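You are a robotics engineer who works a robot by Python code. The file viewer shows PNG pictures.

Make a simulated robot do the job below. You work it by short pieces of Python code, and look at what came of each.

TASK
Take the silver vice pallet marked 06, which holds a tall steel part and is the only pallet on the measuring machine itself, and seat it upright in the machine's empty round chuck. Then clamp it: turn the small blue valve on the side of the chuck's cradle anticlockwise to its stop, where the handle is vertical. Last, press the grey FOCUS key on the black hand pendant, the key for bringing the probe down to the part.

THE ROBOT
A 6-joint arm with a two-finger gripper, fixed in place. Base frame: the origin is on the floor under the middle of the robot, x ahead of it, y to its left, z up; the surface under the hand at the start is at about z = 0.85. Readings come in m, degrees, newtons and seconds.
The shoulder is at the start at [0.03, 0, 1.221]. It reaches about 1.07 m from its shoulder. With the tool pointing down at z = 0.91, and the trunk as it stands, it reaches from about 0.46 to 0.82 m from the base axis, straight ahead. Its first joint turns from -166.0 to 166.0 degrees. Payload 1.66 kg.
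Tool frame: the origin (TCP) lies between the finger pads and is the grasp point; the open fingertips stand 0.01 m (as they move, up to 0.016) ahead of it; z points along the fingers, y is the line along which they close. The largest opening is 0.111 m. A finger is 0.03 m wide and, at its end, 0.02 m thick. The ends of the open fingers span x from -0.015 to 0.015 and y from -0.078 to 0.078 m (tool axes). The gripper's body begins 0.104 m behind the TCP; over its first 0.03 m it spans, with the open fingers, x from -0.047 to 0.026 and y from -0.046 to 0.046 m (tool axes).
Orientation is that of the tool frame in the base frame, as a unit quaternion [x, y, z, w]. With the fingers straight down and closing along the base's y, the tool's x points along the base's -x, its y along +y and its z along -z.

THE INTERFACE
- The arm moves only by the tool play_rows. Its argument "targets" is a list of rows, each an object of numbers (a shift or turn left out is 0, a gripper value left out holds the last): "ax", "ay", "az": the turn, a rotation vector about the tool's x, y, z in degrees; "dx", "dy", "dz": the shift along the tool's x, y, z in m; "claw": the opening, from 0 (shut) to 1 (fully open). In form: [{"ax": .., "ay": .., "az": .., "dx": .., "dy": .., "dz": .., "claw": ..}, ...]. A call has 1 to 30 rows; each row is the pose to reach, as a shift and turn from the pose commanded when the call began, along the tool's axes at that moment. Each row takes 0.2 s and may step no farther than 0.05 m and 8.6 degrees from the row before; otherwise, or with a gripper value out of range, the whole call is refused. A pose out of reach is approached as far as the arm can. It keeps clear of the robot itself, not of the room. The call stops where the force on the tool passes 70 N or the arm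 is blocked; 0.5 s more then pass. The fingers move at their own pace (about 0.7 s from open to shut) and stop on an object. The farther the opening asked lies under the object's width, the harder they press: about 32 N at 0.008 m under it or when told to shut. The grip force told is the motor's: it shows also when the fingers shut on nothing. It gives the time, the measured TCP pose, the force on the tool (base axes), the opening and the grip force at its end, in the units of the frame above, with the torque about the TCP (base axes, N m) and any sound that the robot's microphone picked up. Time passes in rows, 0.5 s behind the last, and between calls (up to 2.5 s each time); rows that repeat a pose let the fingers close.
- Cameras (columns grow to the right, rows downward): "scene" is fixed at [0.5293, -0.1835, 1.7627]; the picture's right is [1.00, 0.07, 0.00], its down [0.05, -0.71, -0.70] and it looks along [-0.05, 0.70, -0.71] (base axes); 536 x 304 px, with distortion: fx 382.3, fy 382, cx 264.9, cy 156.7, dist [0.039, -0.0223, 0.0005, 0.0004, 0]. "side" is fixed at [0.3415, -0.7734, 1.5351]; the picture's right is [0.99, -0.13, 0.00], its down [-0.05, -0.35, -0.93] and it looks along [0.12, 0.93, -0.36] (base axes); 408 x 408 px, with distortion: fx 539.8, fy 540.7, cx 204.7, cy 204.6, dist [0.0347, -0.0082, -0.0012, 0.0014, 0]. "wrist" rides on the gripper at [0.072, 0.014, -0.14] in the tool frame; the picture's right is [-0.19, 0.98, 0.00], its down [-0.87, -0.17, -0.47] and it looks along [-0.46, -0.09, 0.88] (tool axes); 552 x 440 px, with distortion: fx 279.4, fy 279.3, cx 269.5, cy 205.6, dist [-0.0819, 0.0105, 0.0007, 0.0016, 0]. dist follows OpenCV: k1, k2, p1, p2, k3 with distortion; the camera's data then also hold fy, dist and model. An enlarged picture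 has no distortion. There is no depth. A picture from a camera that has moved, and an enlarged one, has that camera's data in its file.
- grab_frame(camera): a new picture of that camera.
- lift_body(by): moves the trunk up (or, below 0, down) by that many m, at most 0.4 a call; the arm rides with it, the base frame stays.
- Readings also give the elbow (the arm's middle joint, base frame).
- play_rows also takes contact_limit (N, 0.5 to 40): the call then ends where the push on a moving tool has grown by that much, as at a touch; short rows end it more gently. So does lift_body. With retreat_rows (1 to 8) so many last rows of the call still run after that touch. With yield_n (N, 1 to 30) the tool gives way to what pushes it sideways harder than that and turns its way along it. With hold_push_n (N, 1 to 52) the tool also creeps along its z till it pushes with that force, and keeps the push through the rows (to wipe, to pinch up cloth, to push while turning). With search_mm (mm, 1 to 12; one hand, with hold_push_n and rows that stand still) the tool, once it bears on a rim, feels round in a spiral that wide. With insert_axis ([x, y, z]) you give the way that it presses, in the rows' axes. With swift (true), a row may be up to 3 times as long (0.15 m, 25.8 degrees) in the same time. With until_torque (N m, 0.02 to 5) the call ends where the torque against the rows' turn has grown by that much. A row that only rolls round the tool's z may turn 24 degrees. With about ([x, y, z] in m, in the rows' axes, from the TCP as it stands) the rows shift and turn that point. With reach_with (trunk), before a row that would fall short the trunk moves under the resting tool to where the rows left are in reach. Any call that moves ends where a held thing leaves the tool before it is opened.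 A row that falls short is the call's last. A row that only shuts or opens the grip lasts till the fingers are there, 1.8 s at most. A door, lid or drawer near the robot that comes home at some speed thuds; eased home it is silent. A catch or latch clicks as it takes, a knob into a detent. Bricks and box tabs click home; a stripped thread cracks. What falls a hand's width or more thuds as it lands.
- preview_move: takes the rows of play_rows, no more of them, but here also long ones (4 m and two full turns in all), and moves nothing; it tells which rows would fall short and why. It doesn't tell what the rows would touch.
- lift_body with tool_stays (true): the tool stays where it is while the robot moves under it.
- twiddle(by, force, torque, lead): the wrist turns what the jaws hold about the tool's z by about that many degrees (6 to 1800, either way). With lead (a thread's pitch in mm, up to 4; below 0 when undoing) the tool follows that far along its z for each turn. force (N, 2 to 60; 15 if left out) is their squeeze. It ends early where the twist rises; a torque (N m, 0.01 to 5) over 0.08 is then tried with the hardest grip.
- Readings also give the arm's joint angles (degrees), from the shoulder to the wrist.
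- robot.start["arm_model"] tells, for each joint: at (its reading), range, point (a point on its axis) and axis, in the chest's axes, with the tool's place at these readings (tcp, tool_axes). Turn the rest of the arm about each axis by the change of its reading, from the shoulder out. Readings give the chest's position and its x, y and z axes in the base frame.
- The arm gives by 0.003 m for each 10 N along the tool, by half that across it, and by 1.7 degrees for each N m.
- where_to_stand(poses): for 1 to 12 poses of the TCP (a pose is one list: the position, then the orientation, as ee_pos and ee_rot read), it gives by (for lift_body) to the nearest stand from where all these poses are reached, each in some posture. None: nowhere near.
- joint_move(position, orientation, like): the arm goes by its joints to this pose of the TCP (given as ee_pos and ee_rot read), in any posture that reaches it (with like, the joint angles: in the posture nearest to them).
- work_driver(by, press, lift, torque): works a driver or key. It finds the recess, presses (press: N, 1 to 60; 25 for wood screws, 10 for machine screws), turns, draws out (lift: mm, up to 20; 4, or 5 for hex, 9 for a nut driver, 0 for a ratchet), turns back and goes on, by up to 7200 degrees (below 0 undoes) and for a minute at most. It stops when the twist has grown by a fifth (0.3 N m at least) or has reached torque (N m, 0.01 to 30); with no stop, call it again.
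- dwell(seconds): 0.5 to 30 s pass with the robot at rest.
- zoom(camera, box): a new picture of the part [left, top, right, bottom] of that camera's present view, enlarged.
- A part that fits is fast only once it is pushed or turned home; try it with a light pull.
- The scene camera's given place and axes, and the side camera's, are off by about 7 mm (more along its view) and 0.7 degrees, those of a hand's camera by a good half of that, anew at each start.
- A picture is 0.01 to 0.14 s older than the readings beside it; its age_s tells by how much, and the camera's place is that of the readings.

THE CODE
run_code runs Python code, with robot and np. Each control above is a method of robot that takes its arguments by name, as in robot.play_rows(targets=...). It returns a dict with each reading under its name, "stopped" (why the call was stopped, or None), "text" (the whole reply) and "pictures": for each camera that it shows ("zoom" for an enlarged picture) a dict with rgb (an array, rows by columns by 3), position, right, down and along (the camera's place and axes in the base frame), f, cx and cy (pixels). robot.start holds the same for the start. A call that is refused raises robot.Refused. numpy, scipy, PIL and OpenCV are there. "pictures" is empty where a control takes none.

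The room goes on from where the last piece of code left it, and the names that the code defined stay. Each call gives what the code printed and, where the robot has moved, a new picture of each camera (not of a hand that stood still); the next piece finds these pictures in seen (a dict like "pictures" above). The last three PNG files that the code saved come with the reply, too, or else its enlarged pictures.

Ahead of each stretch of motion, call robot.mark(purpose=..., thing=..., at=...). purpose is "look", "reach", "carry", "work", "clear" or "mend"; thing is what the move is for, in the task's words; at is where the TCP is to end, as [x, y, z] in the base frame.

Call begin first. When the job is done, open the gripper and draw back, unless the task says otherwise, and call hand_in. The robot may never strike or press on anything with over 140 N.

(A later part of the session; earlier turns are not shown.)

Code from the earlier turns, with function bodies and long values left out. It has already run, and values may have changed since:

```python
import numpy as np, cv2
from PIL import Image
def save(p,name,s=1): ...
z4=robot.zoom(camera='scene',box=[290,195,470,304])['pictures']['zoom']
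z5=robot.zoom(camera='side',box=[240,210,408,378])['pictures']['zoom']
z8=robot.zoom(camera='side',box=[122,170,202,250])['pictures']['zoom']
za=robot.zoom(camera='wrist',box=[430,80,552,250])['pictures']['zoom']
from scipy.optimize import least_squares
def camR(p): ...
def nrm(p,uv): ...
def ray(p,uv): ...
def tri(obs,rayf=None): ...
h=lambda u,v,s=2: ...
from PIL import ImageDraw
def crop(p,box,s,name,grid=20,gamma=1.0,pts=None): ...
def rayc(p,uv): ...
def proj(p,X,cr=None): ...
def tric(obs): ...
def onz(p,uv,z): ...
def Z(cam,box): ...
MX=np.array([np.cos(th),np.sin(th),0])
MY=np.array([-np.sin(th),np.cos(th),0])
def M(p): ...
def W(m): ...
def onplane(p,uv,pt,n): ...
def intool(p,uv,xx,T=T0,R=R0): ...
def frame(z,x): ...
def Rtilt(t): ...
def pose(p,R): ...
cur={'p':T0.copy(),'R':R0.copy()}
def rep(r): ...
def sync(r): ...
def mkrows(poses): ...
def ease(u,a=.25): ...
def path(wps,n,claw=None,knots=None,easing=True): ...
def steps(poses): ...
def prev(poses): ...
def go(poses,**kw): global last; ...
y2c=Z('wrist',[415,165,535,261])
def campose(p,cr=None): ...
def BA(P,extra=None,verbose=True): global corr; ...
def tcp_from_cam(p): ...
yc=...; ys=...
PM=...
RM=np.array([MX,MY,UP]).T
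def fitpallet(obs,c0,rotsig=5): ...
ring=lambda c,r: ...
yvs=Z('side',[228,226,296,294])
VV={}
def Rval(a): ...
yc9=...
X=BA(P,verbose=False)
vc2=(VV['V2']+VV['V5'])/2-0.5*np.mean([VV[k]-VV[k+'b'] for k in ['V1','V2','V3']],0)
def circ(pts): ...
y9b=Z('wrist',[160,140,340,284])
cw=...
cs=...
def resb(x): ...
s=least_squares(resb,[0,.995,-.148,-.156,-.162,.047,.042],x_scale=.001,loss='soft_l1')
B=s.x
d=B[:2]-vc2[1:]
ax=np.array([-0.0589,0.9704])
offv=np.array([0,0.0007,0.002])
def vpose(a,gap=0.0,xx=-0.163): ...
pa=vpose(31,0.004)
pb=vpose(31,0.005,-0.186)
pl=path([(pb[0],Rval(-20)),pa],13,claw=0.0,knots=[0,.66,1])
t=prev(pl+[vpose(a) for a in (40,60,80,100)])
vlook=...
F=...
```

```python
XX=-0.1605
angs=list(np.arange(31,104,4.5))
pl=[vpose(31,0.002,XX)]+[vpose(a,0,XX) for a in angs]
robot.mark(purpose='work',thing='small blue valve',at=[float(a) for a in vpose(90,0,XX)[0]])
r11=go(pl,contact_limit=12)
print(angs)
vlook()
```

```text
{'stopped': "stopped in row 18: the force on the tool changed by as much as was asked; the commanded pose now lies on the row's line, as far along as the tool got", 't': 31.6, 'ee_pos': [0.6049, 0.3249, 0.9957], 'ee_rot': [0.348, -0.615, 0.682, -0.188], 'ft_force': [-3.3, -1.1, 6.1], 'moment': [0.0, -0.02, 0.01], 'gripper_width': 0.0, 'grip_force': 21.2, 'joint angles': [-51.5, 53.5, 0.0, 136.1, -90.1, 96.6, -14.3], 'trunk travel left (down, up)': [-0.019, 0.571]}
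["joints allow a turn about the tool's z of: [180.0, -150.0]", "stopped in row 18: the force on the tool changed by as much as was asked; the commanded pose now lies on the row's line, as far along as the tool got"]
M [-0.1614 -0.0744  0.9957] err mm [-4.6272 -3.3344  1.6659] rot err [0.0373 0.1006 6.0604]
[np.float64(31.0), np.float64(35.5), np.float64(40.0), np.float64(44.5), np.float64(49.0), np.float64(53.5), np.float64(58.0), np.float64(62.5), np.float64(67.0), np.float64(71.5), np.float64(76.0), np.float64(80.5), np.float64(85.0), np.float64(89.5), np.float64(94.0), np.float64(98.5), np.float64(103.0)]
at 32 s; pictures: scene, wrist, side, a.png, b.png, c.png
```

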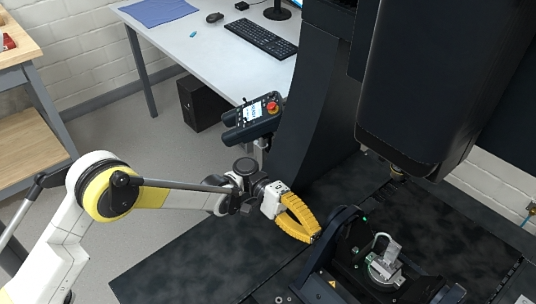

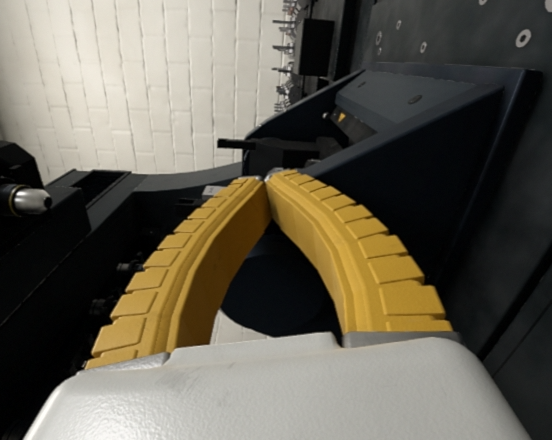

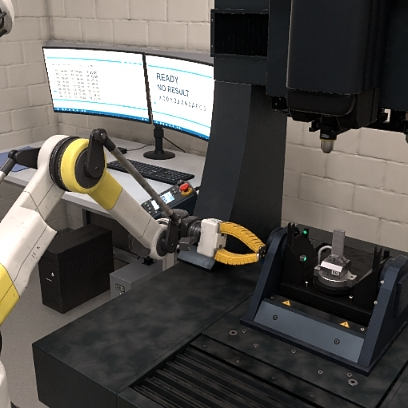

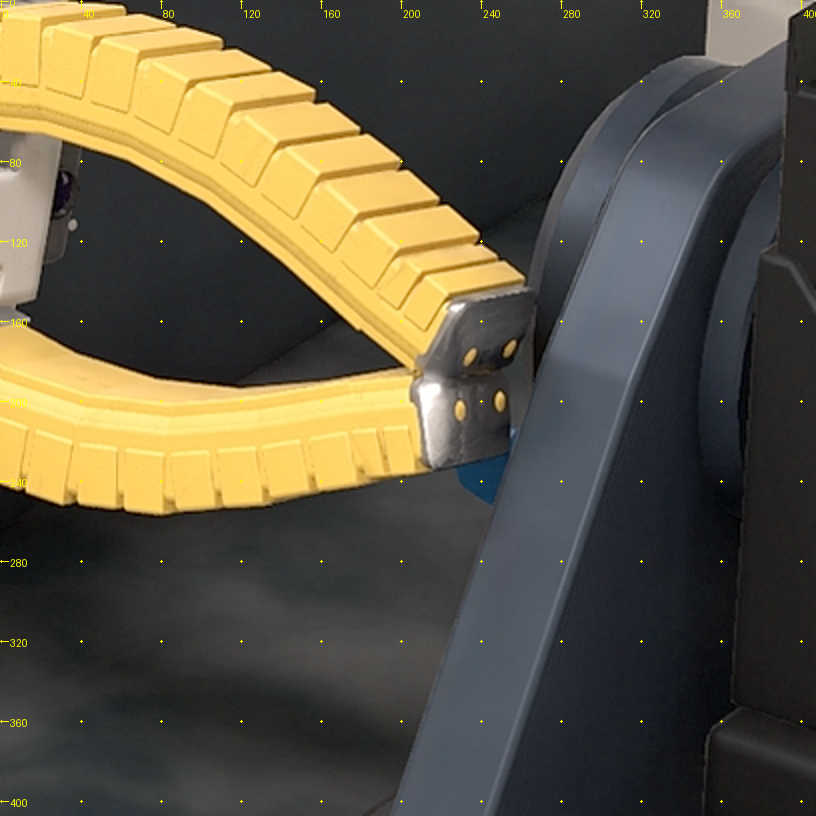

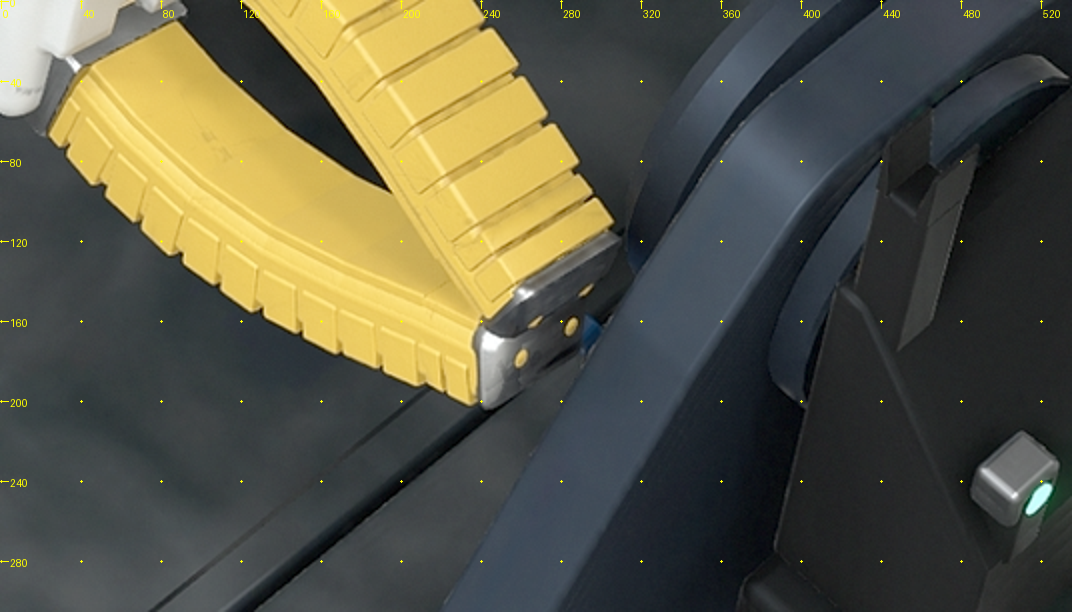

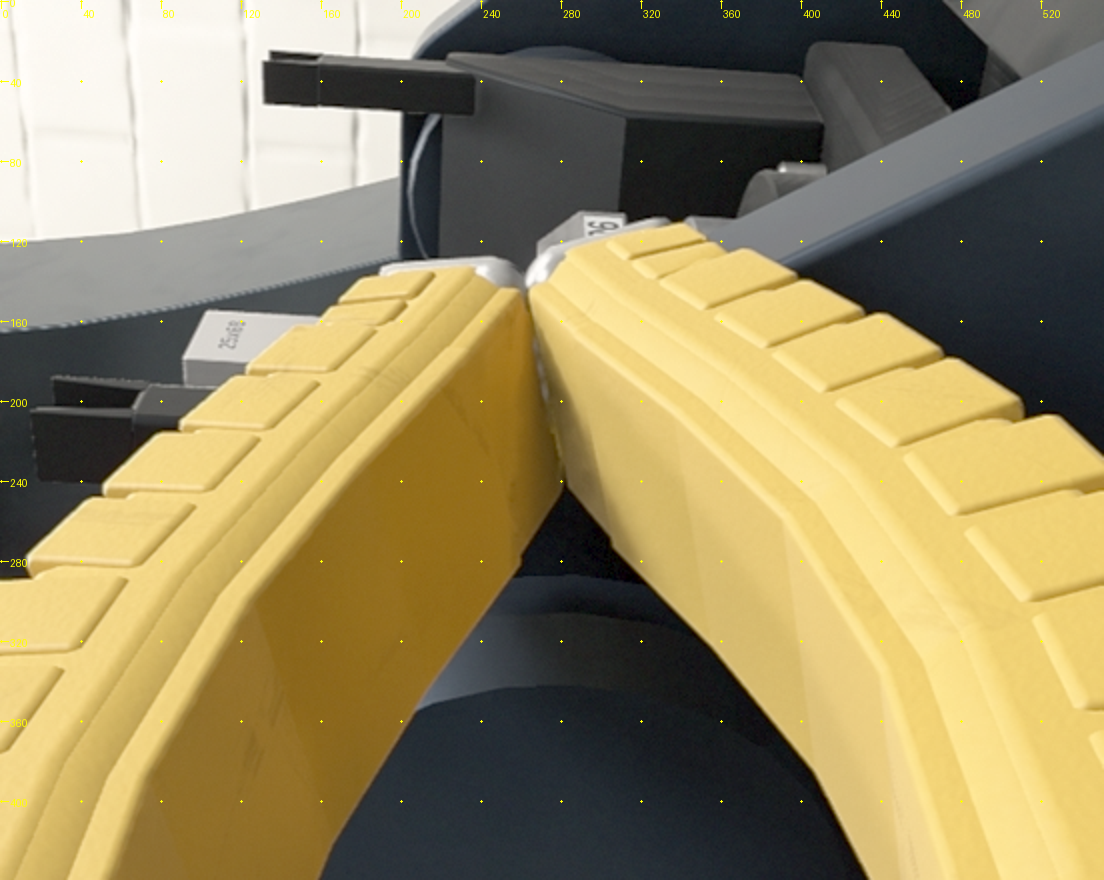

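```python
def blade(a,nn):
    t=np.radians(a);eu=np.array([-np.cos(t),np.sin(t)]);en=np.array([np.sin(t),np.cos(t)])
    return [W(np.r_[xx,ax+u*eu+nn*en]) for xx,u in [(-.1652,.0076),(-.1582,.0118),(-.1512,.0076),(-.1512,-.0076),(-.1582,-.0118),(-.1652,-.0076)]]
def outl(p,box,s,name,angs,nns=(-.0028,),gamma=.6):
    crop(p,box,s,name,gamma=gamma,grid=0);im=Image.open(name);d=ImageDraw.Draw(im)
    for a,col in zip(angs,['red','lime','yellow','magenta']):
        for nn in nns:
            q=[tuple((proj(p,v)-box[:2]+.5)*s) for v in blade(a,nn)];d.line(q+q[:1],fill=col)
    im.save(name)
outl(ys,(210,185,275,265),10,'a.png',[90,75,60])
outl(yc,(255,130,320,190),10,'b.png',[90,75,60])
m1=Z('side',[140,50,220,140]);m2=Z('scene',[212,85,292,155])
im=Image.new('RGB',(944,408));im.paste(Image.fromarray(m1['rgb']),(0,0));im.paste(Image.fromarray(m2['rgb']),(408,0));im.save('c.png')
```

```text
at 32 s; pictures: a.png, b.png, c.png
```

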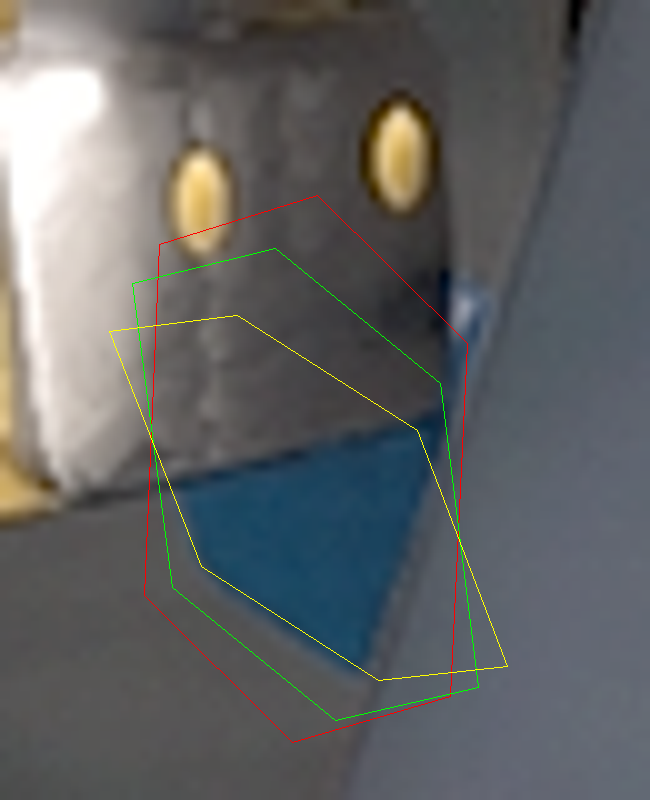

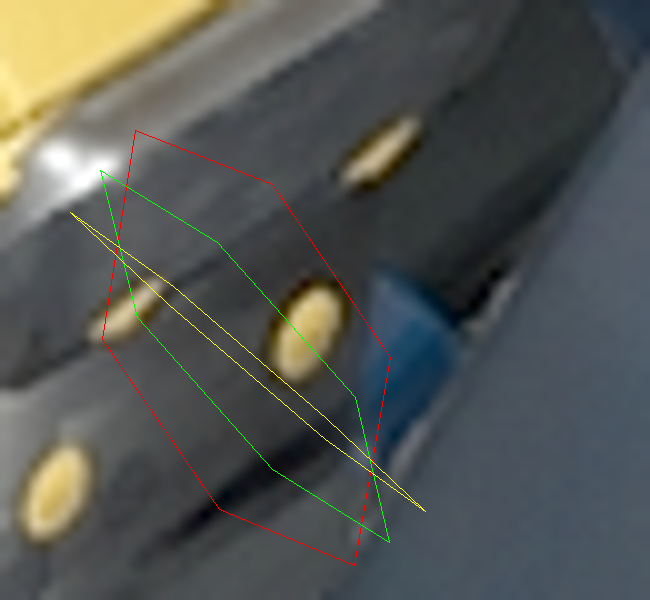

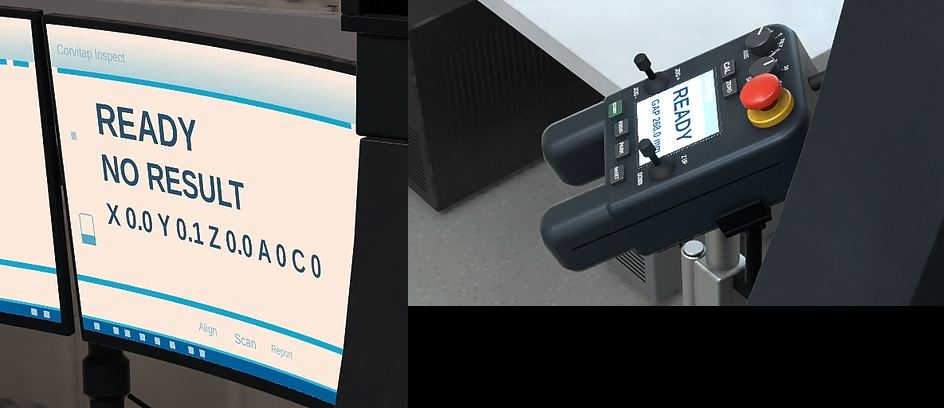

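```python
F={'ld1':[(ys,(230,204.7)),(yc,(260.5,178.7))],'ld2':[(ys,(250,199.5)),(yc,(285.3,163))],'ud1':[(ys,(234.7,178.3)),(yc,(267.5,160.5))],'ud2':[(ys,(255,173.7)),(yc,(292.7,144.7))]}
dm=np.mean([tric(o)[0] for o in F.values()],0);print([tric(o)[1] for o in F.values()])
R11=cur['R'].copy();T11=dm-R11[:,2]*0.0106-R11[:,0]*0.0003;print('tcp seen',M(T11),'reading',M(r11['ee_pos']),'cam',M(tcp_from_cam(dict(seen['wrist']))[0]))
print('roll',np.degrees(np.arctan2(R11[2,0],-R11[:,0]@MY)))
for a in (58,62,66): print(a,[ (R11.T@(v-T11)).round(4).tolist() for v in blade(a,-.0028)[:3]+blade(a,.0028)[1:2]])
outl(ys,(210,185,275,265),10,'a.png',[56,62,68],nns=(-.0028,))
outl(ys,(210,185,275,265),10,'b.png',[62],nns=(-.0028,.0028))
outl(yvs,(160,165,250,240),8,'c.png',[31],nns=(-.0028,.0028))
```

```text
[[0.1, 0.1], [0.0, 0.0], [0.1, 0.1], [0.0, 0.0]]
tcp seen [-0.1603 -0.0751  0.9963] reading [-0.1614 -0.0744  0.9957] cam [-0.1606 -0.0756  0.9963]
roll 14.092129742185351
58 [[-0.0146, 0.0179, -0.005], [-0.0116, 0.015, 0.0021], [-0.0147, 0.0179, 0.009], [-0.0155, 0.011, 0.002]]
62 [[-0.0149, 0.0174, -0.005], [-0.0121, 0.0143, 0.0021], [-0.0149, 0.0174, 0.009], [-0.0162, 0.0105, 0.002]]
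66 [[-0.0152, 0.0169, -0.005], [-0.0126, 0.0136, 0.002], [-0.0152, 0.0169, 0.009], [-0.017, 0.0102, 0.002]]
at 32 s; pictures: a.png, b.png, c.png
```

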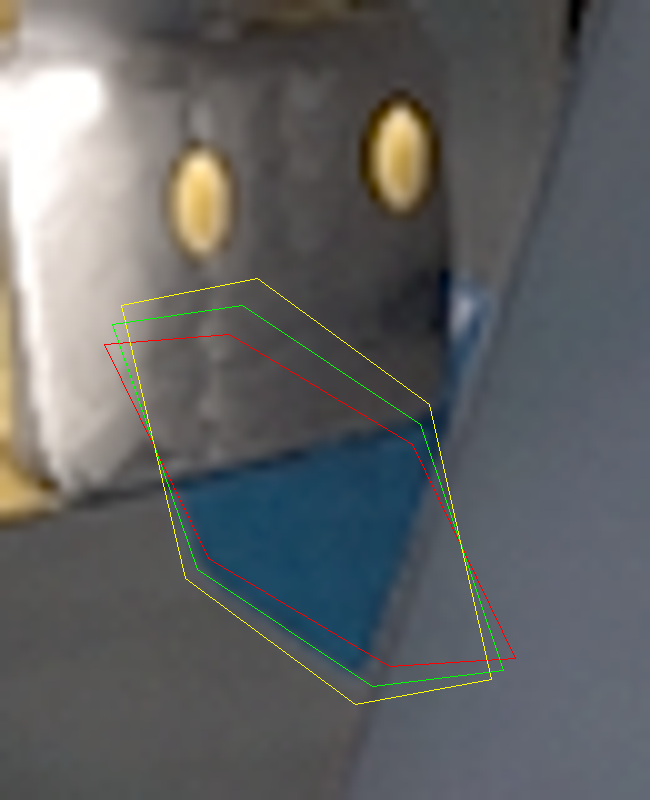

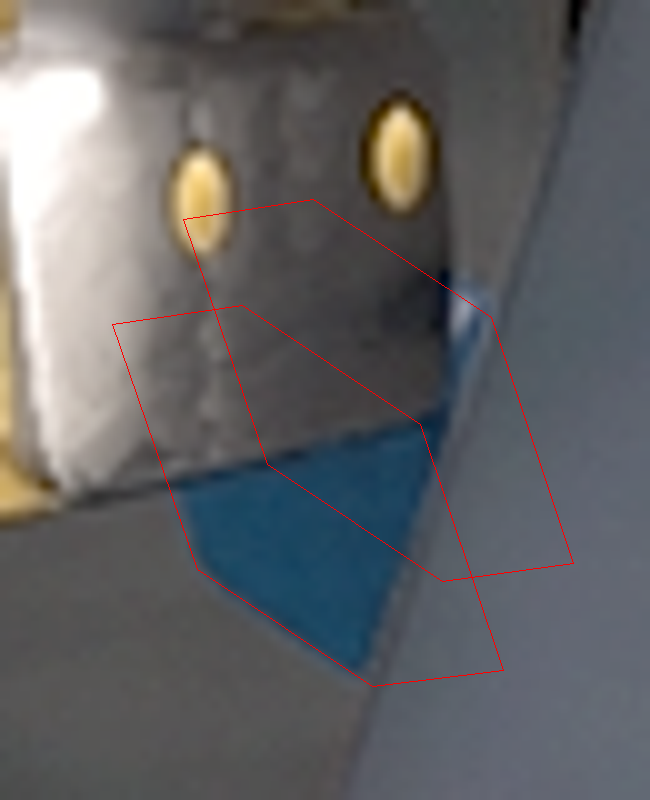

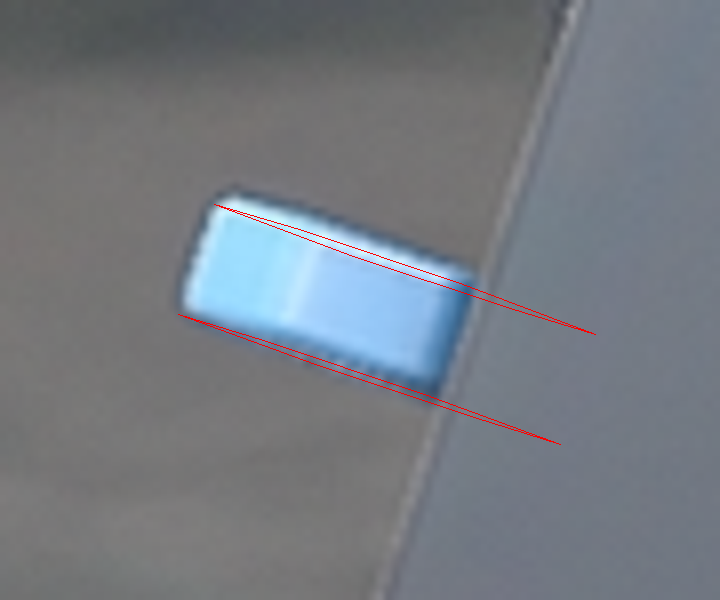

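```python
cur['p']=T11-0.00015*np.array(r11['ft_force']);cur['R']=Rval(14.1)
def cpose(c,rho,cx,cy,xx=-0.161):
    R=Rval(rho);return W(np.r_[xx,c])-R@np.array([cx,cy,0]),R
t=np.radians(62);c0=ax+0.0115*np.array([-np.cos(t),np.sin(t)])-0.0028*np.array([np.sin(t),np.cos(t)])
pl=[cpose(c0,11,-.0155,.0145),cpose(c0,6,-.0165,.010),cpose(c0,1,-.016,.006)]
print([M(q[0]) for q in pl])
robot.mark(purpose='mend',thing='small blue valve',at=[float(a) for a in pl[-1][0]])
r12=go(pl)
pl=[];c=c0.copy()
for i in range(13):
    sl_=np.radians(np.interp(i,[0,3,7,12],[33,36,22,13]));c=c+0.001*np.array([1,np.tan(sl_)])
    pl.append(cpose(c,1+i*0.5,-.016,.006))
print([M(q[0]) for q in pl])
if not r12['stopped']:
    robot.mark(purpose='work',thing='small blue valve',at=[float(a) for a in pl[7][0]])
    r13=go(pl,contact_limit=12)
    vlook()
    outl(ys,(210,185,275,265),10,'c.png',[90,82,74])
```

```text
[array([-0.161 , -0.0792,  0.9964]), array([-0.161 , -0.0821,  0.9909]), array([-0.161 , -0.0827,  0.9855])]
{'stopped': None, 't': 32.6, 'ee_pos': [0.5977, 0.3189, 0.9849], 'ee_rot': [0.277, -0.65, 0.657, -0.264], 'ft_force': [0.3, -0.7, 0.8], 'moment': [0.01, 0.0, 0.02], 'gripper_width': 0.0, 'grip_force': 22.4, 'joint angles': [-51.7, 53.7, 0.0, 138.3, -90.0, 96.7, -1.2], 'trunk travel left (down, up)': [-0.019, 0.571]}
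["joints allow a turn about the tool's z of: [170.0, -170.0]"]
M [-0.1623 -0.0838  0.9849] err mm [-1.6842  0.1014 -0.6177] rot err [ 0.1206  0.0293 -0.1899]
[array([-0.161 , -0.0817,  0.9862]), array([-0.161 , -0.0806,  0.987 ]), array([-0.161 , -0.0796,  0.9878]), array([-0.161 , -0.0785,  0.9887]), array([-0.161 , -0.0774,  0.9895]), array([-0.161 , -0.0764,  0.9901]), array([-0.161 , -0.0753,  0.9908]), array([-0.161 , -0.0743,  0.9913]), array([-0.161 , -0.0732,  0.9918]), array([-0.161 , -0.0721,  0.9923]), array([-0.161 , -0.0711,  0.9927]), array([-0.161 , -0.07  ,  0.9931]), array([-0.161 , -0.0689,  0.9935])]
{'stopped': "stopped in row 12: the force on the tool changed by as much as was asked; the commanded pose now lies on the row's line, as far along as the tool got", 't': 35.4, 'ee_pos': [0.6035, 0.3237, 0.9895], 'ee_rot': [0.304, -0.64, 0.666, -0.233], 'ft_force': [-2.0, -1.6, -0.5], 'moment': [-0.03, 0.01, -0.02], 'gripper_width': 0.0, 'grip_force': 23.1, 'joint angles': [-51.6, 54.0, 0.0, 136.5, -89.8, 96.9, -6.1], 'trunk travel left (down, up)': [-0.018, 0.572]}
["joints allow a turn about the tool's z of: [170.0, -160.0]", 'heard: click', "stopped in row 12: the force on the tool changed by as much as was asked; the commanded pose now lies on the row's line, as far along as the tool got"]
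M [-0.1616 -0.0763  0.9895] err mm [-5.6022 -4.8166 -3.9614] rot err [-0.2729  0.2806  0.8753]
at 35 s; pictures: scene, wrist, side, a.png, b.png, c.png
```

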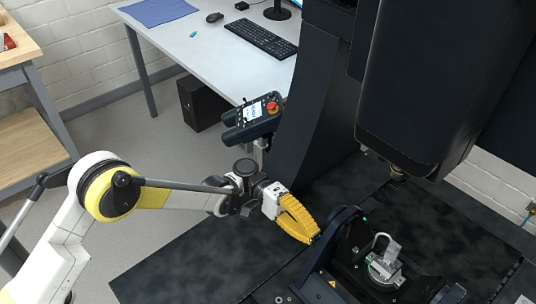

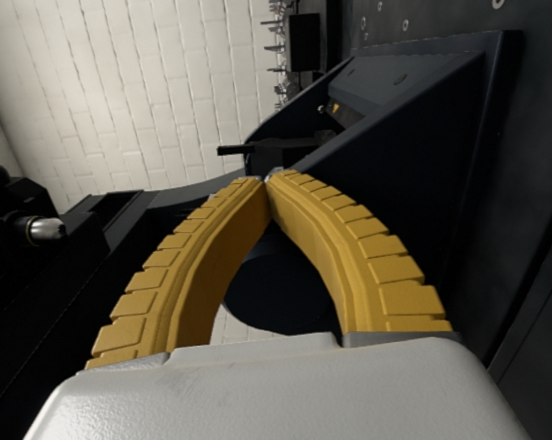

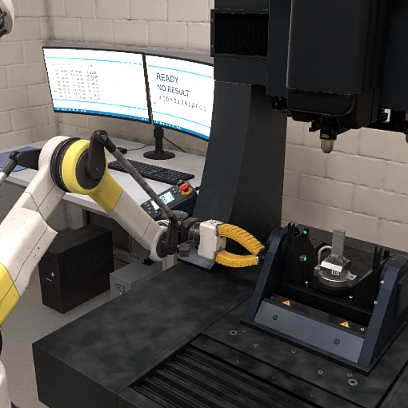

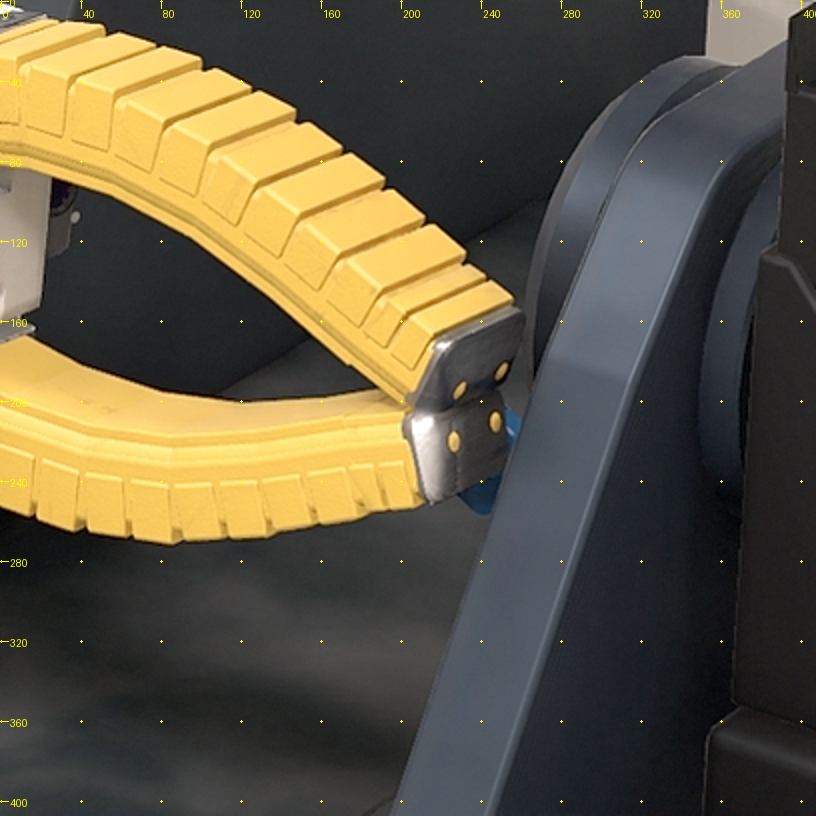

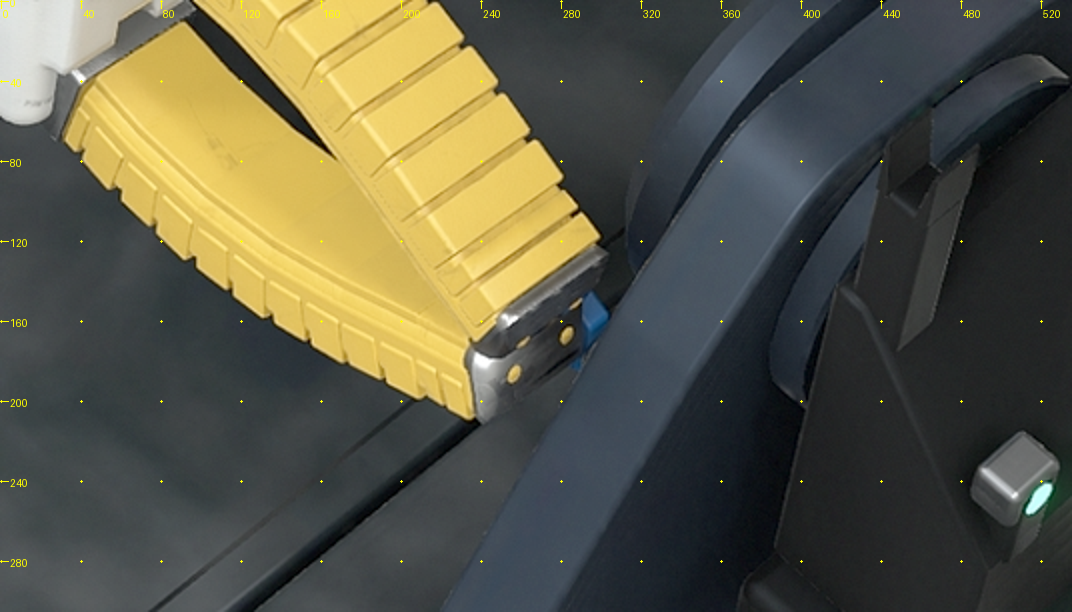

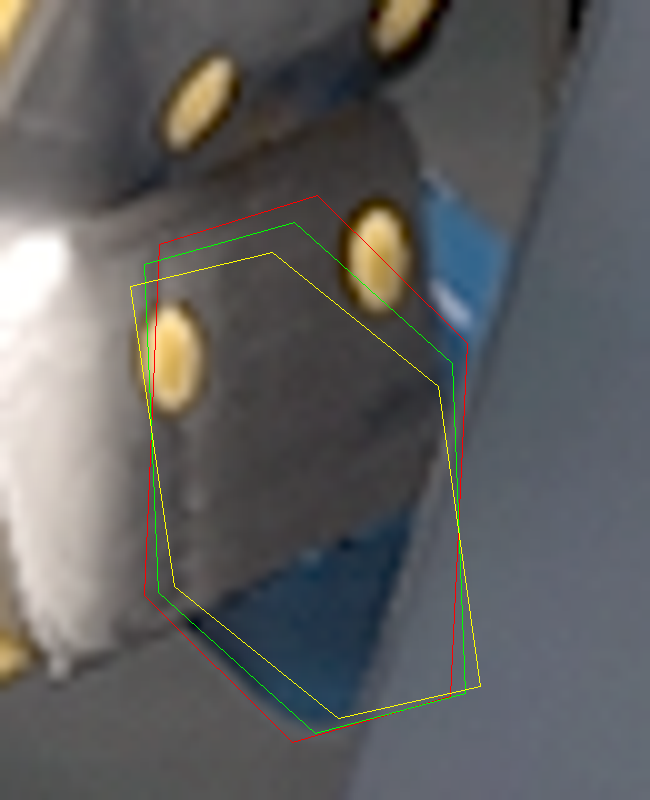

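```python
cur['p']=tcp_from_cam(dict(seen['wrist']))[0]*.5+np.array(r13['ee_pos'])*.5;cur['R']=Rval(6.1)
m=M(cur['p'])
pl=path([(W(m+[-.004,-.007,.001]),Rval(6.1)),(W(m+[-.04,-.016,.02]),Rval(6.1))],6)
t=prev(pl)
robot.mark(purpose='clear',thing='small blue valve',at=[float(a) for a in pl[-1][0]])
r14=go(pl)
vlook()
outl(ys,(210,185,275,265),10,'a.png',[90,84],nns=(-.0028,))
outl(yc,(255,130,320,190),10,'b.png',[90,84],nns=(-.0028,))
```

```text
steps (np.float64(0.01226176346143853), np.float64(6.815792087853985e-15))
every row is in reach
{'stopped': None, 't': 36.9, 'ee_pos': [0.5641, 0.343, 1.0099], 'ee_rot': [0.305, -0.639, 0.667, -0.234], 'ft_force': [-0.6, 0.0, 0.0], 'moment': [0.0, 0.0, 0.06], 'gripper_width': 0.0, 'grip_force': 22.2, 'joint angles': [-55.4, 50.7, 0.0, 135.7, -89.9, 100.5, -6.2], 'trunk travel left (down, up)': [-0.018, 0.572]}
["joints allow a turn about the tool's z of: [170.0, -160.0]"]
M [-0.2031 -0.0905  1.0099] err mm [ 0.3826  2.6658 -0.2535] rot err [-0.1131  0.1411 -0.0833]
at 37 s; pictures: scene, wrist, side, c.png, a.png, b.png
```

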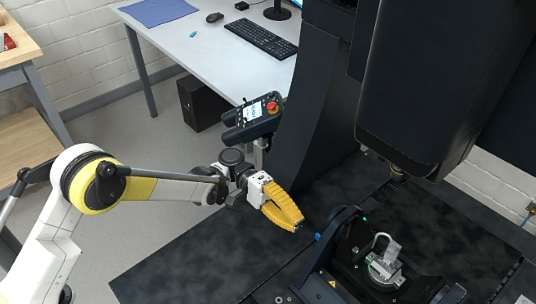

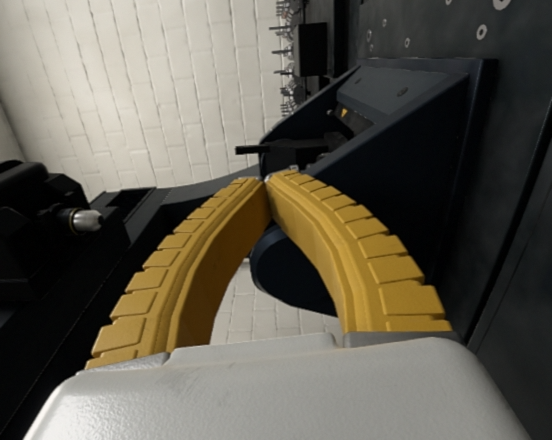

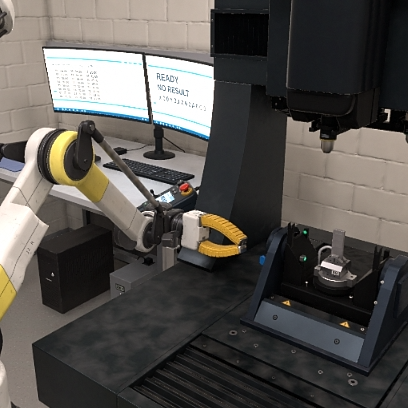

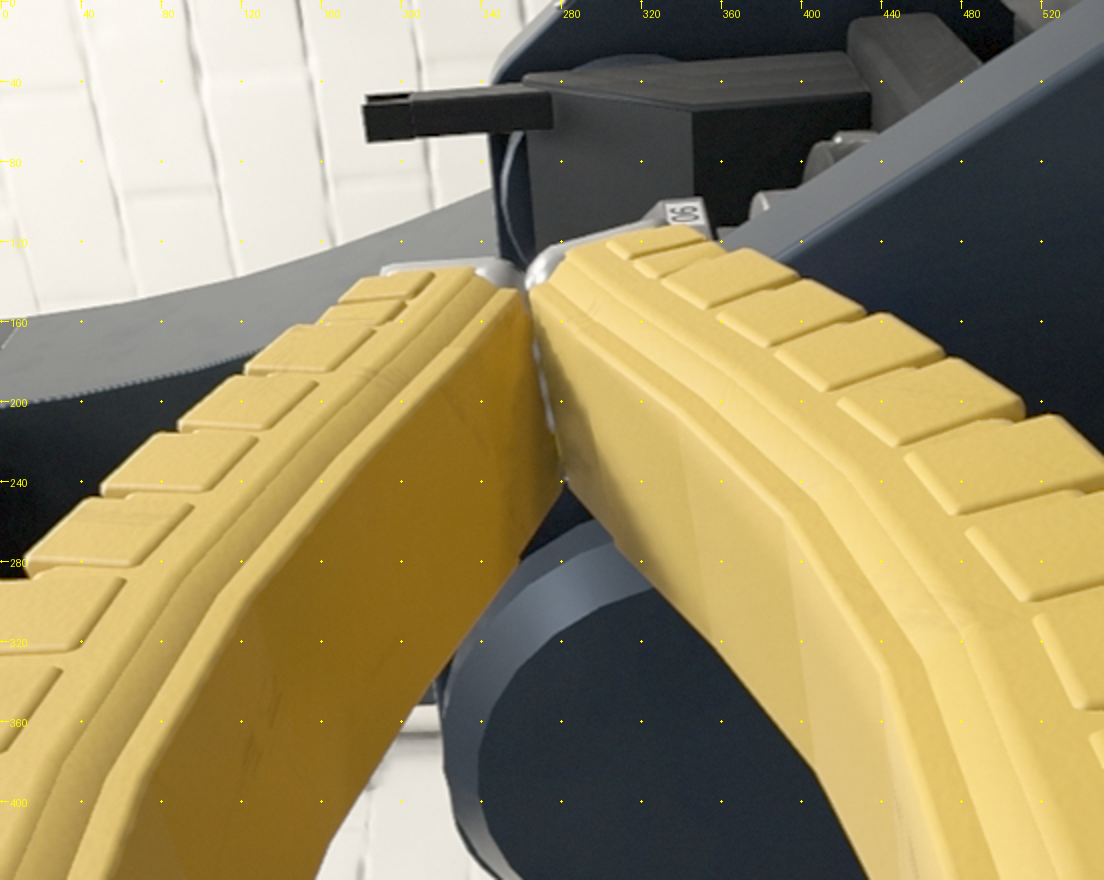

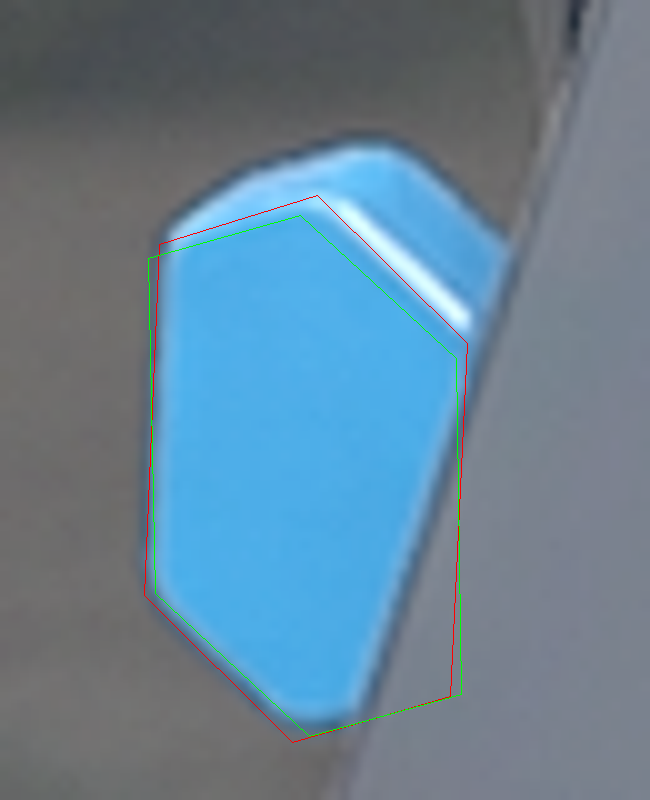

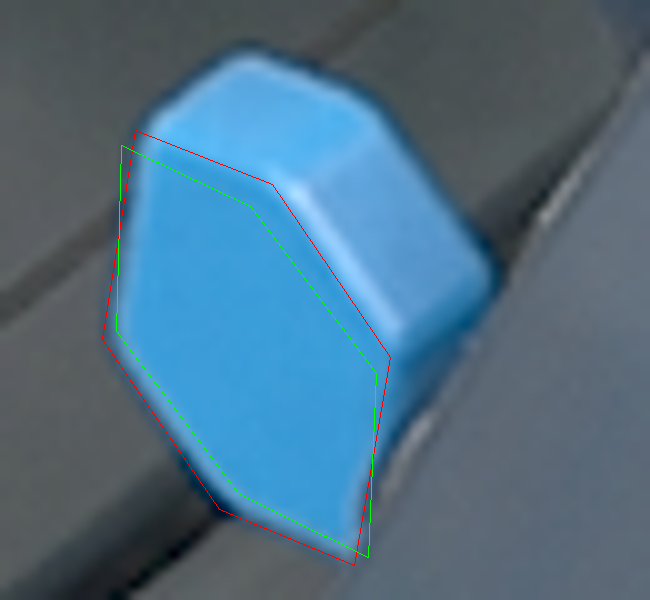

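```python
k1=Z('scene',[222,92,274,143]);k2=Z('side',[296,222,372,298])
pp=[proj(k2,W(M(X['hole'])+[0,0,.032]+np.array(v))) for v in PM.values()]
crop(k2,(80,20,330,370),3,'a.png',grid=0,pts=pp)
crop(k1,(130,20,330,260),5,'b.png',gamma=.6,grid=20)
crop(za,(310,100,552,260),5,'c.png',gamma=.6,grid=20)
```

```text
at 37 s; pictures: a.png, b.png, c.png
```

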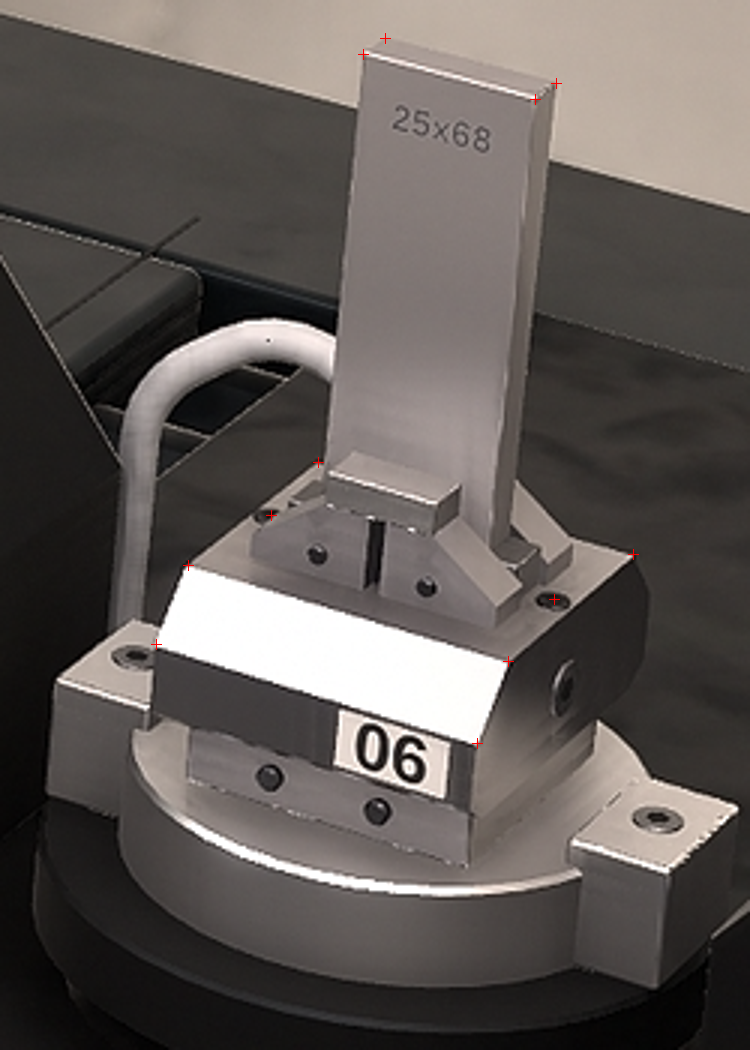

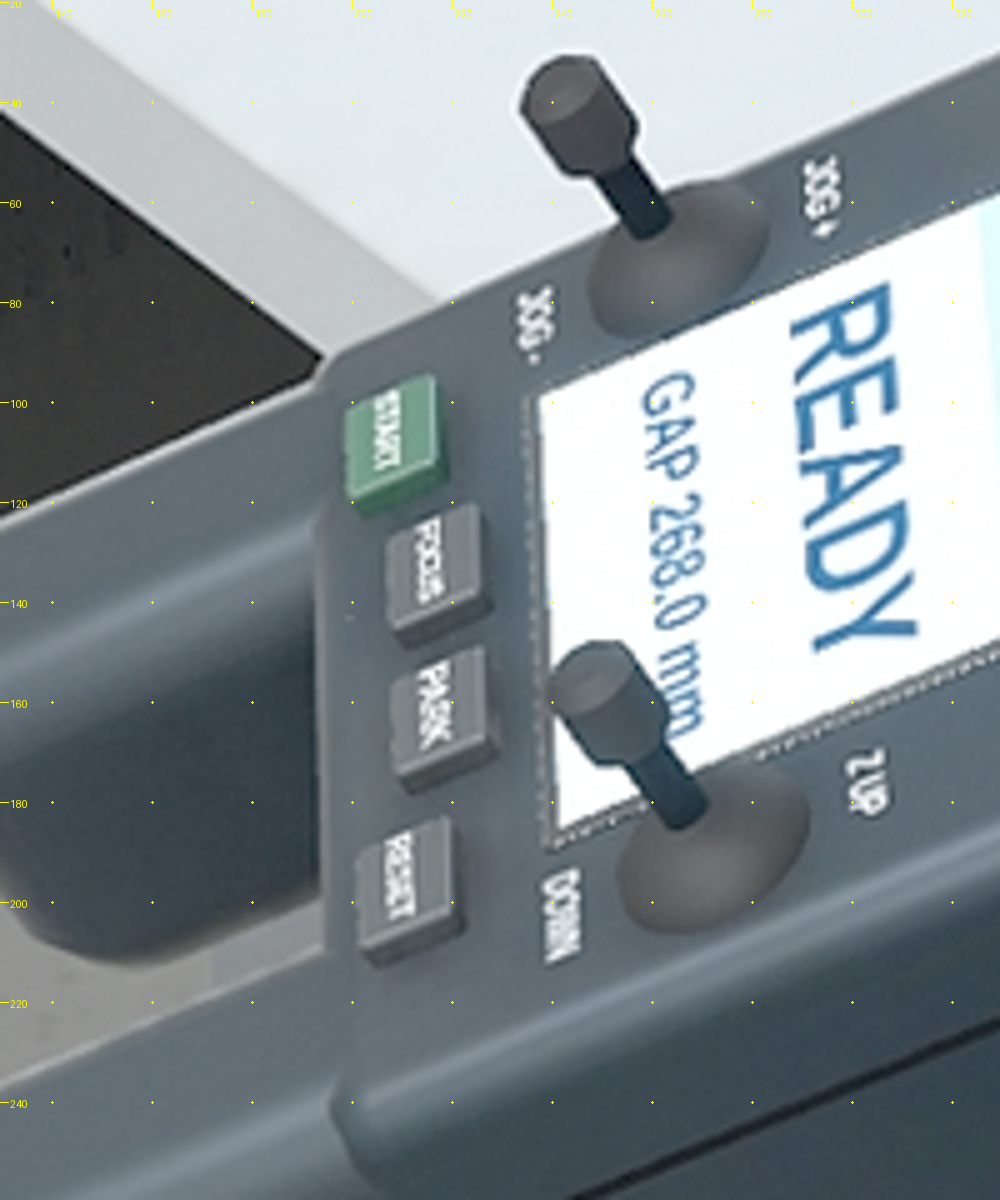

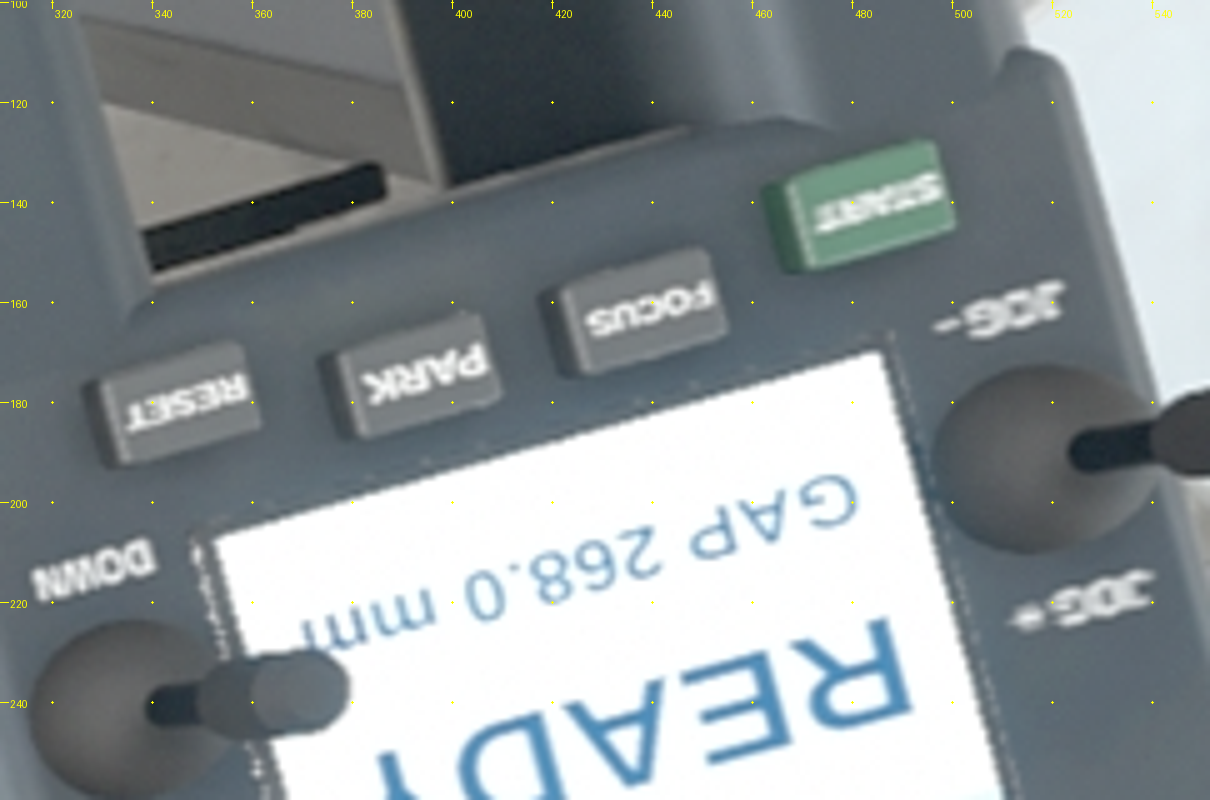

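```python
crop(z8,(90,85,230,240),7,'a.png',gamma=.7,grid=10)
crop(y2c,(190,225,380,385),6,'b.png',gamma=.7,grid=10)
```

```text
at 37 s; pictures: a.png, b.png
```

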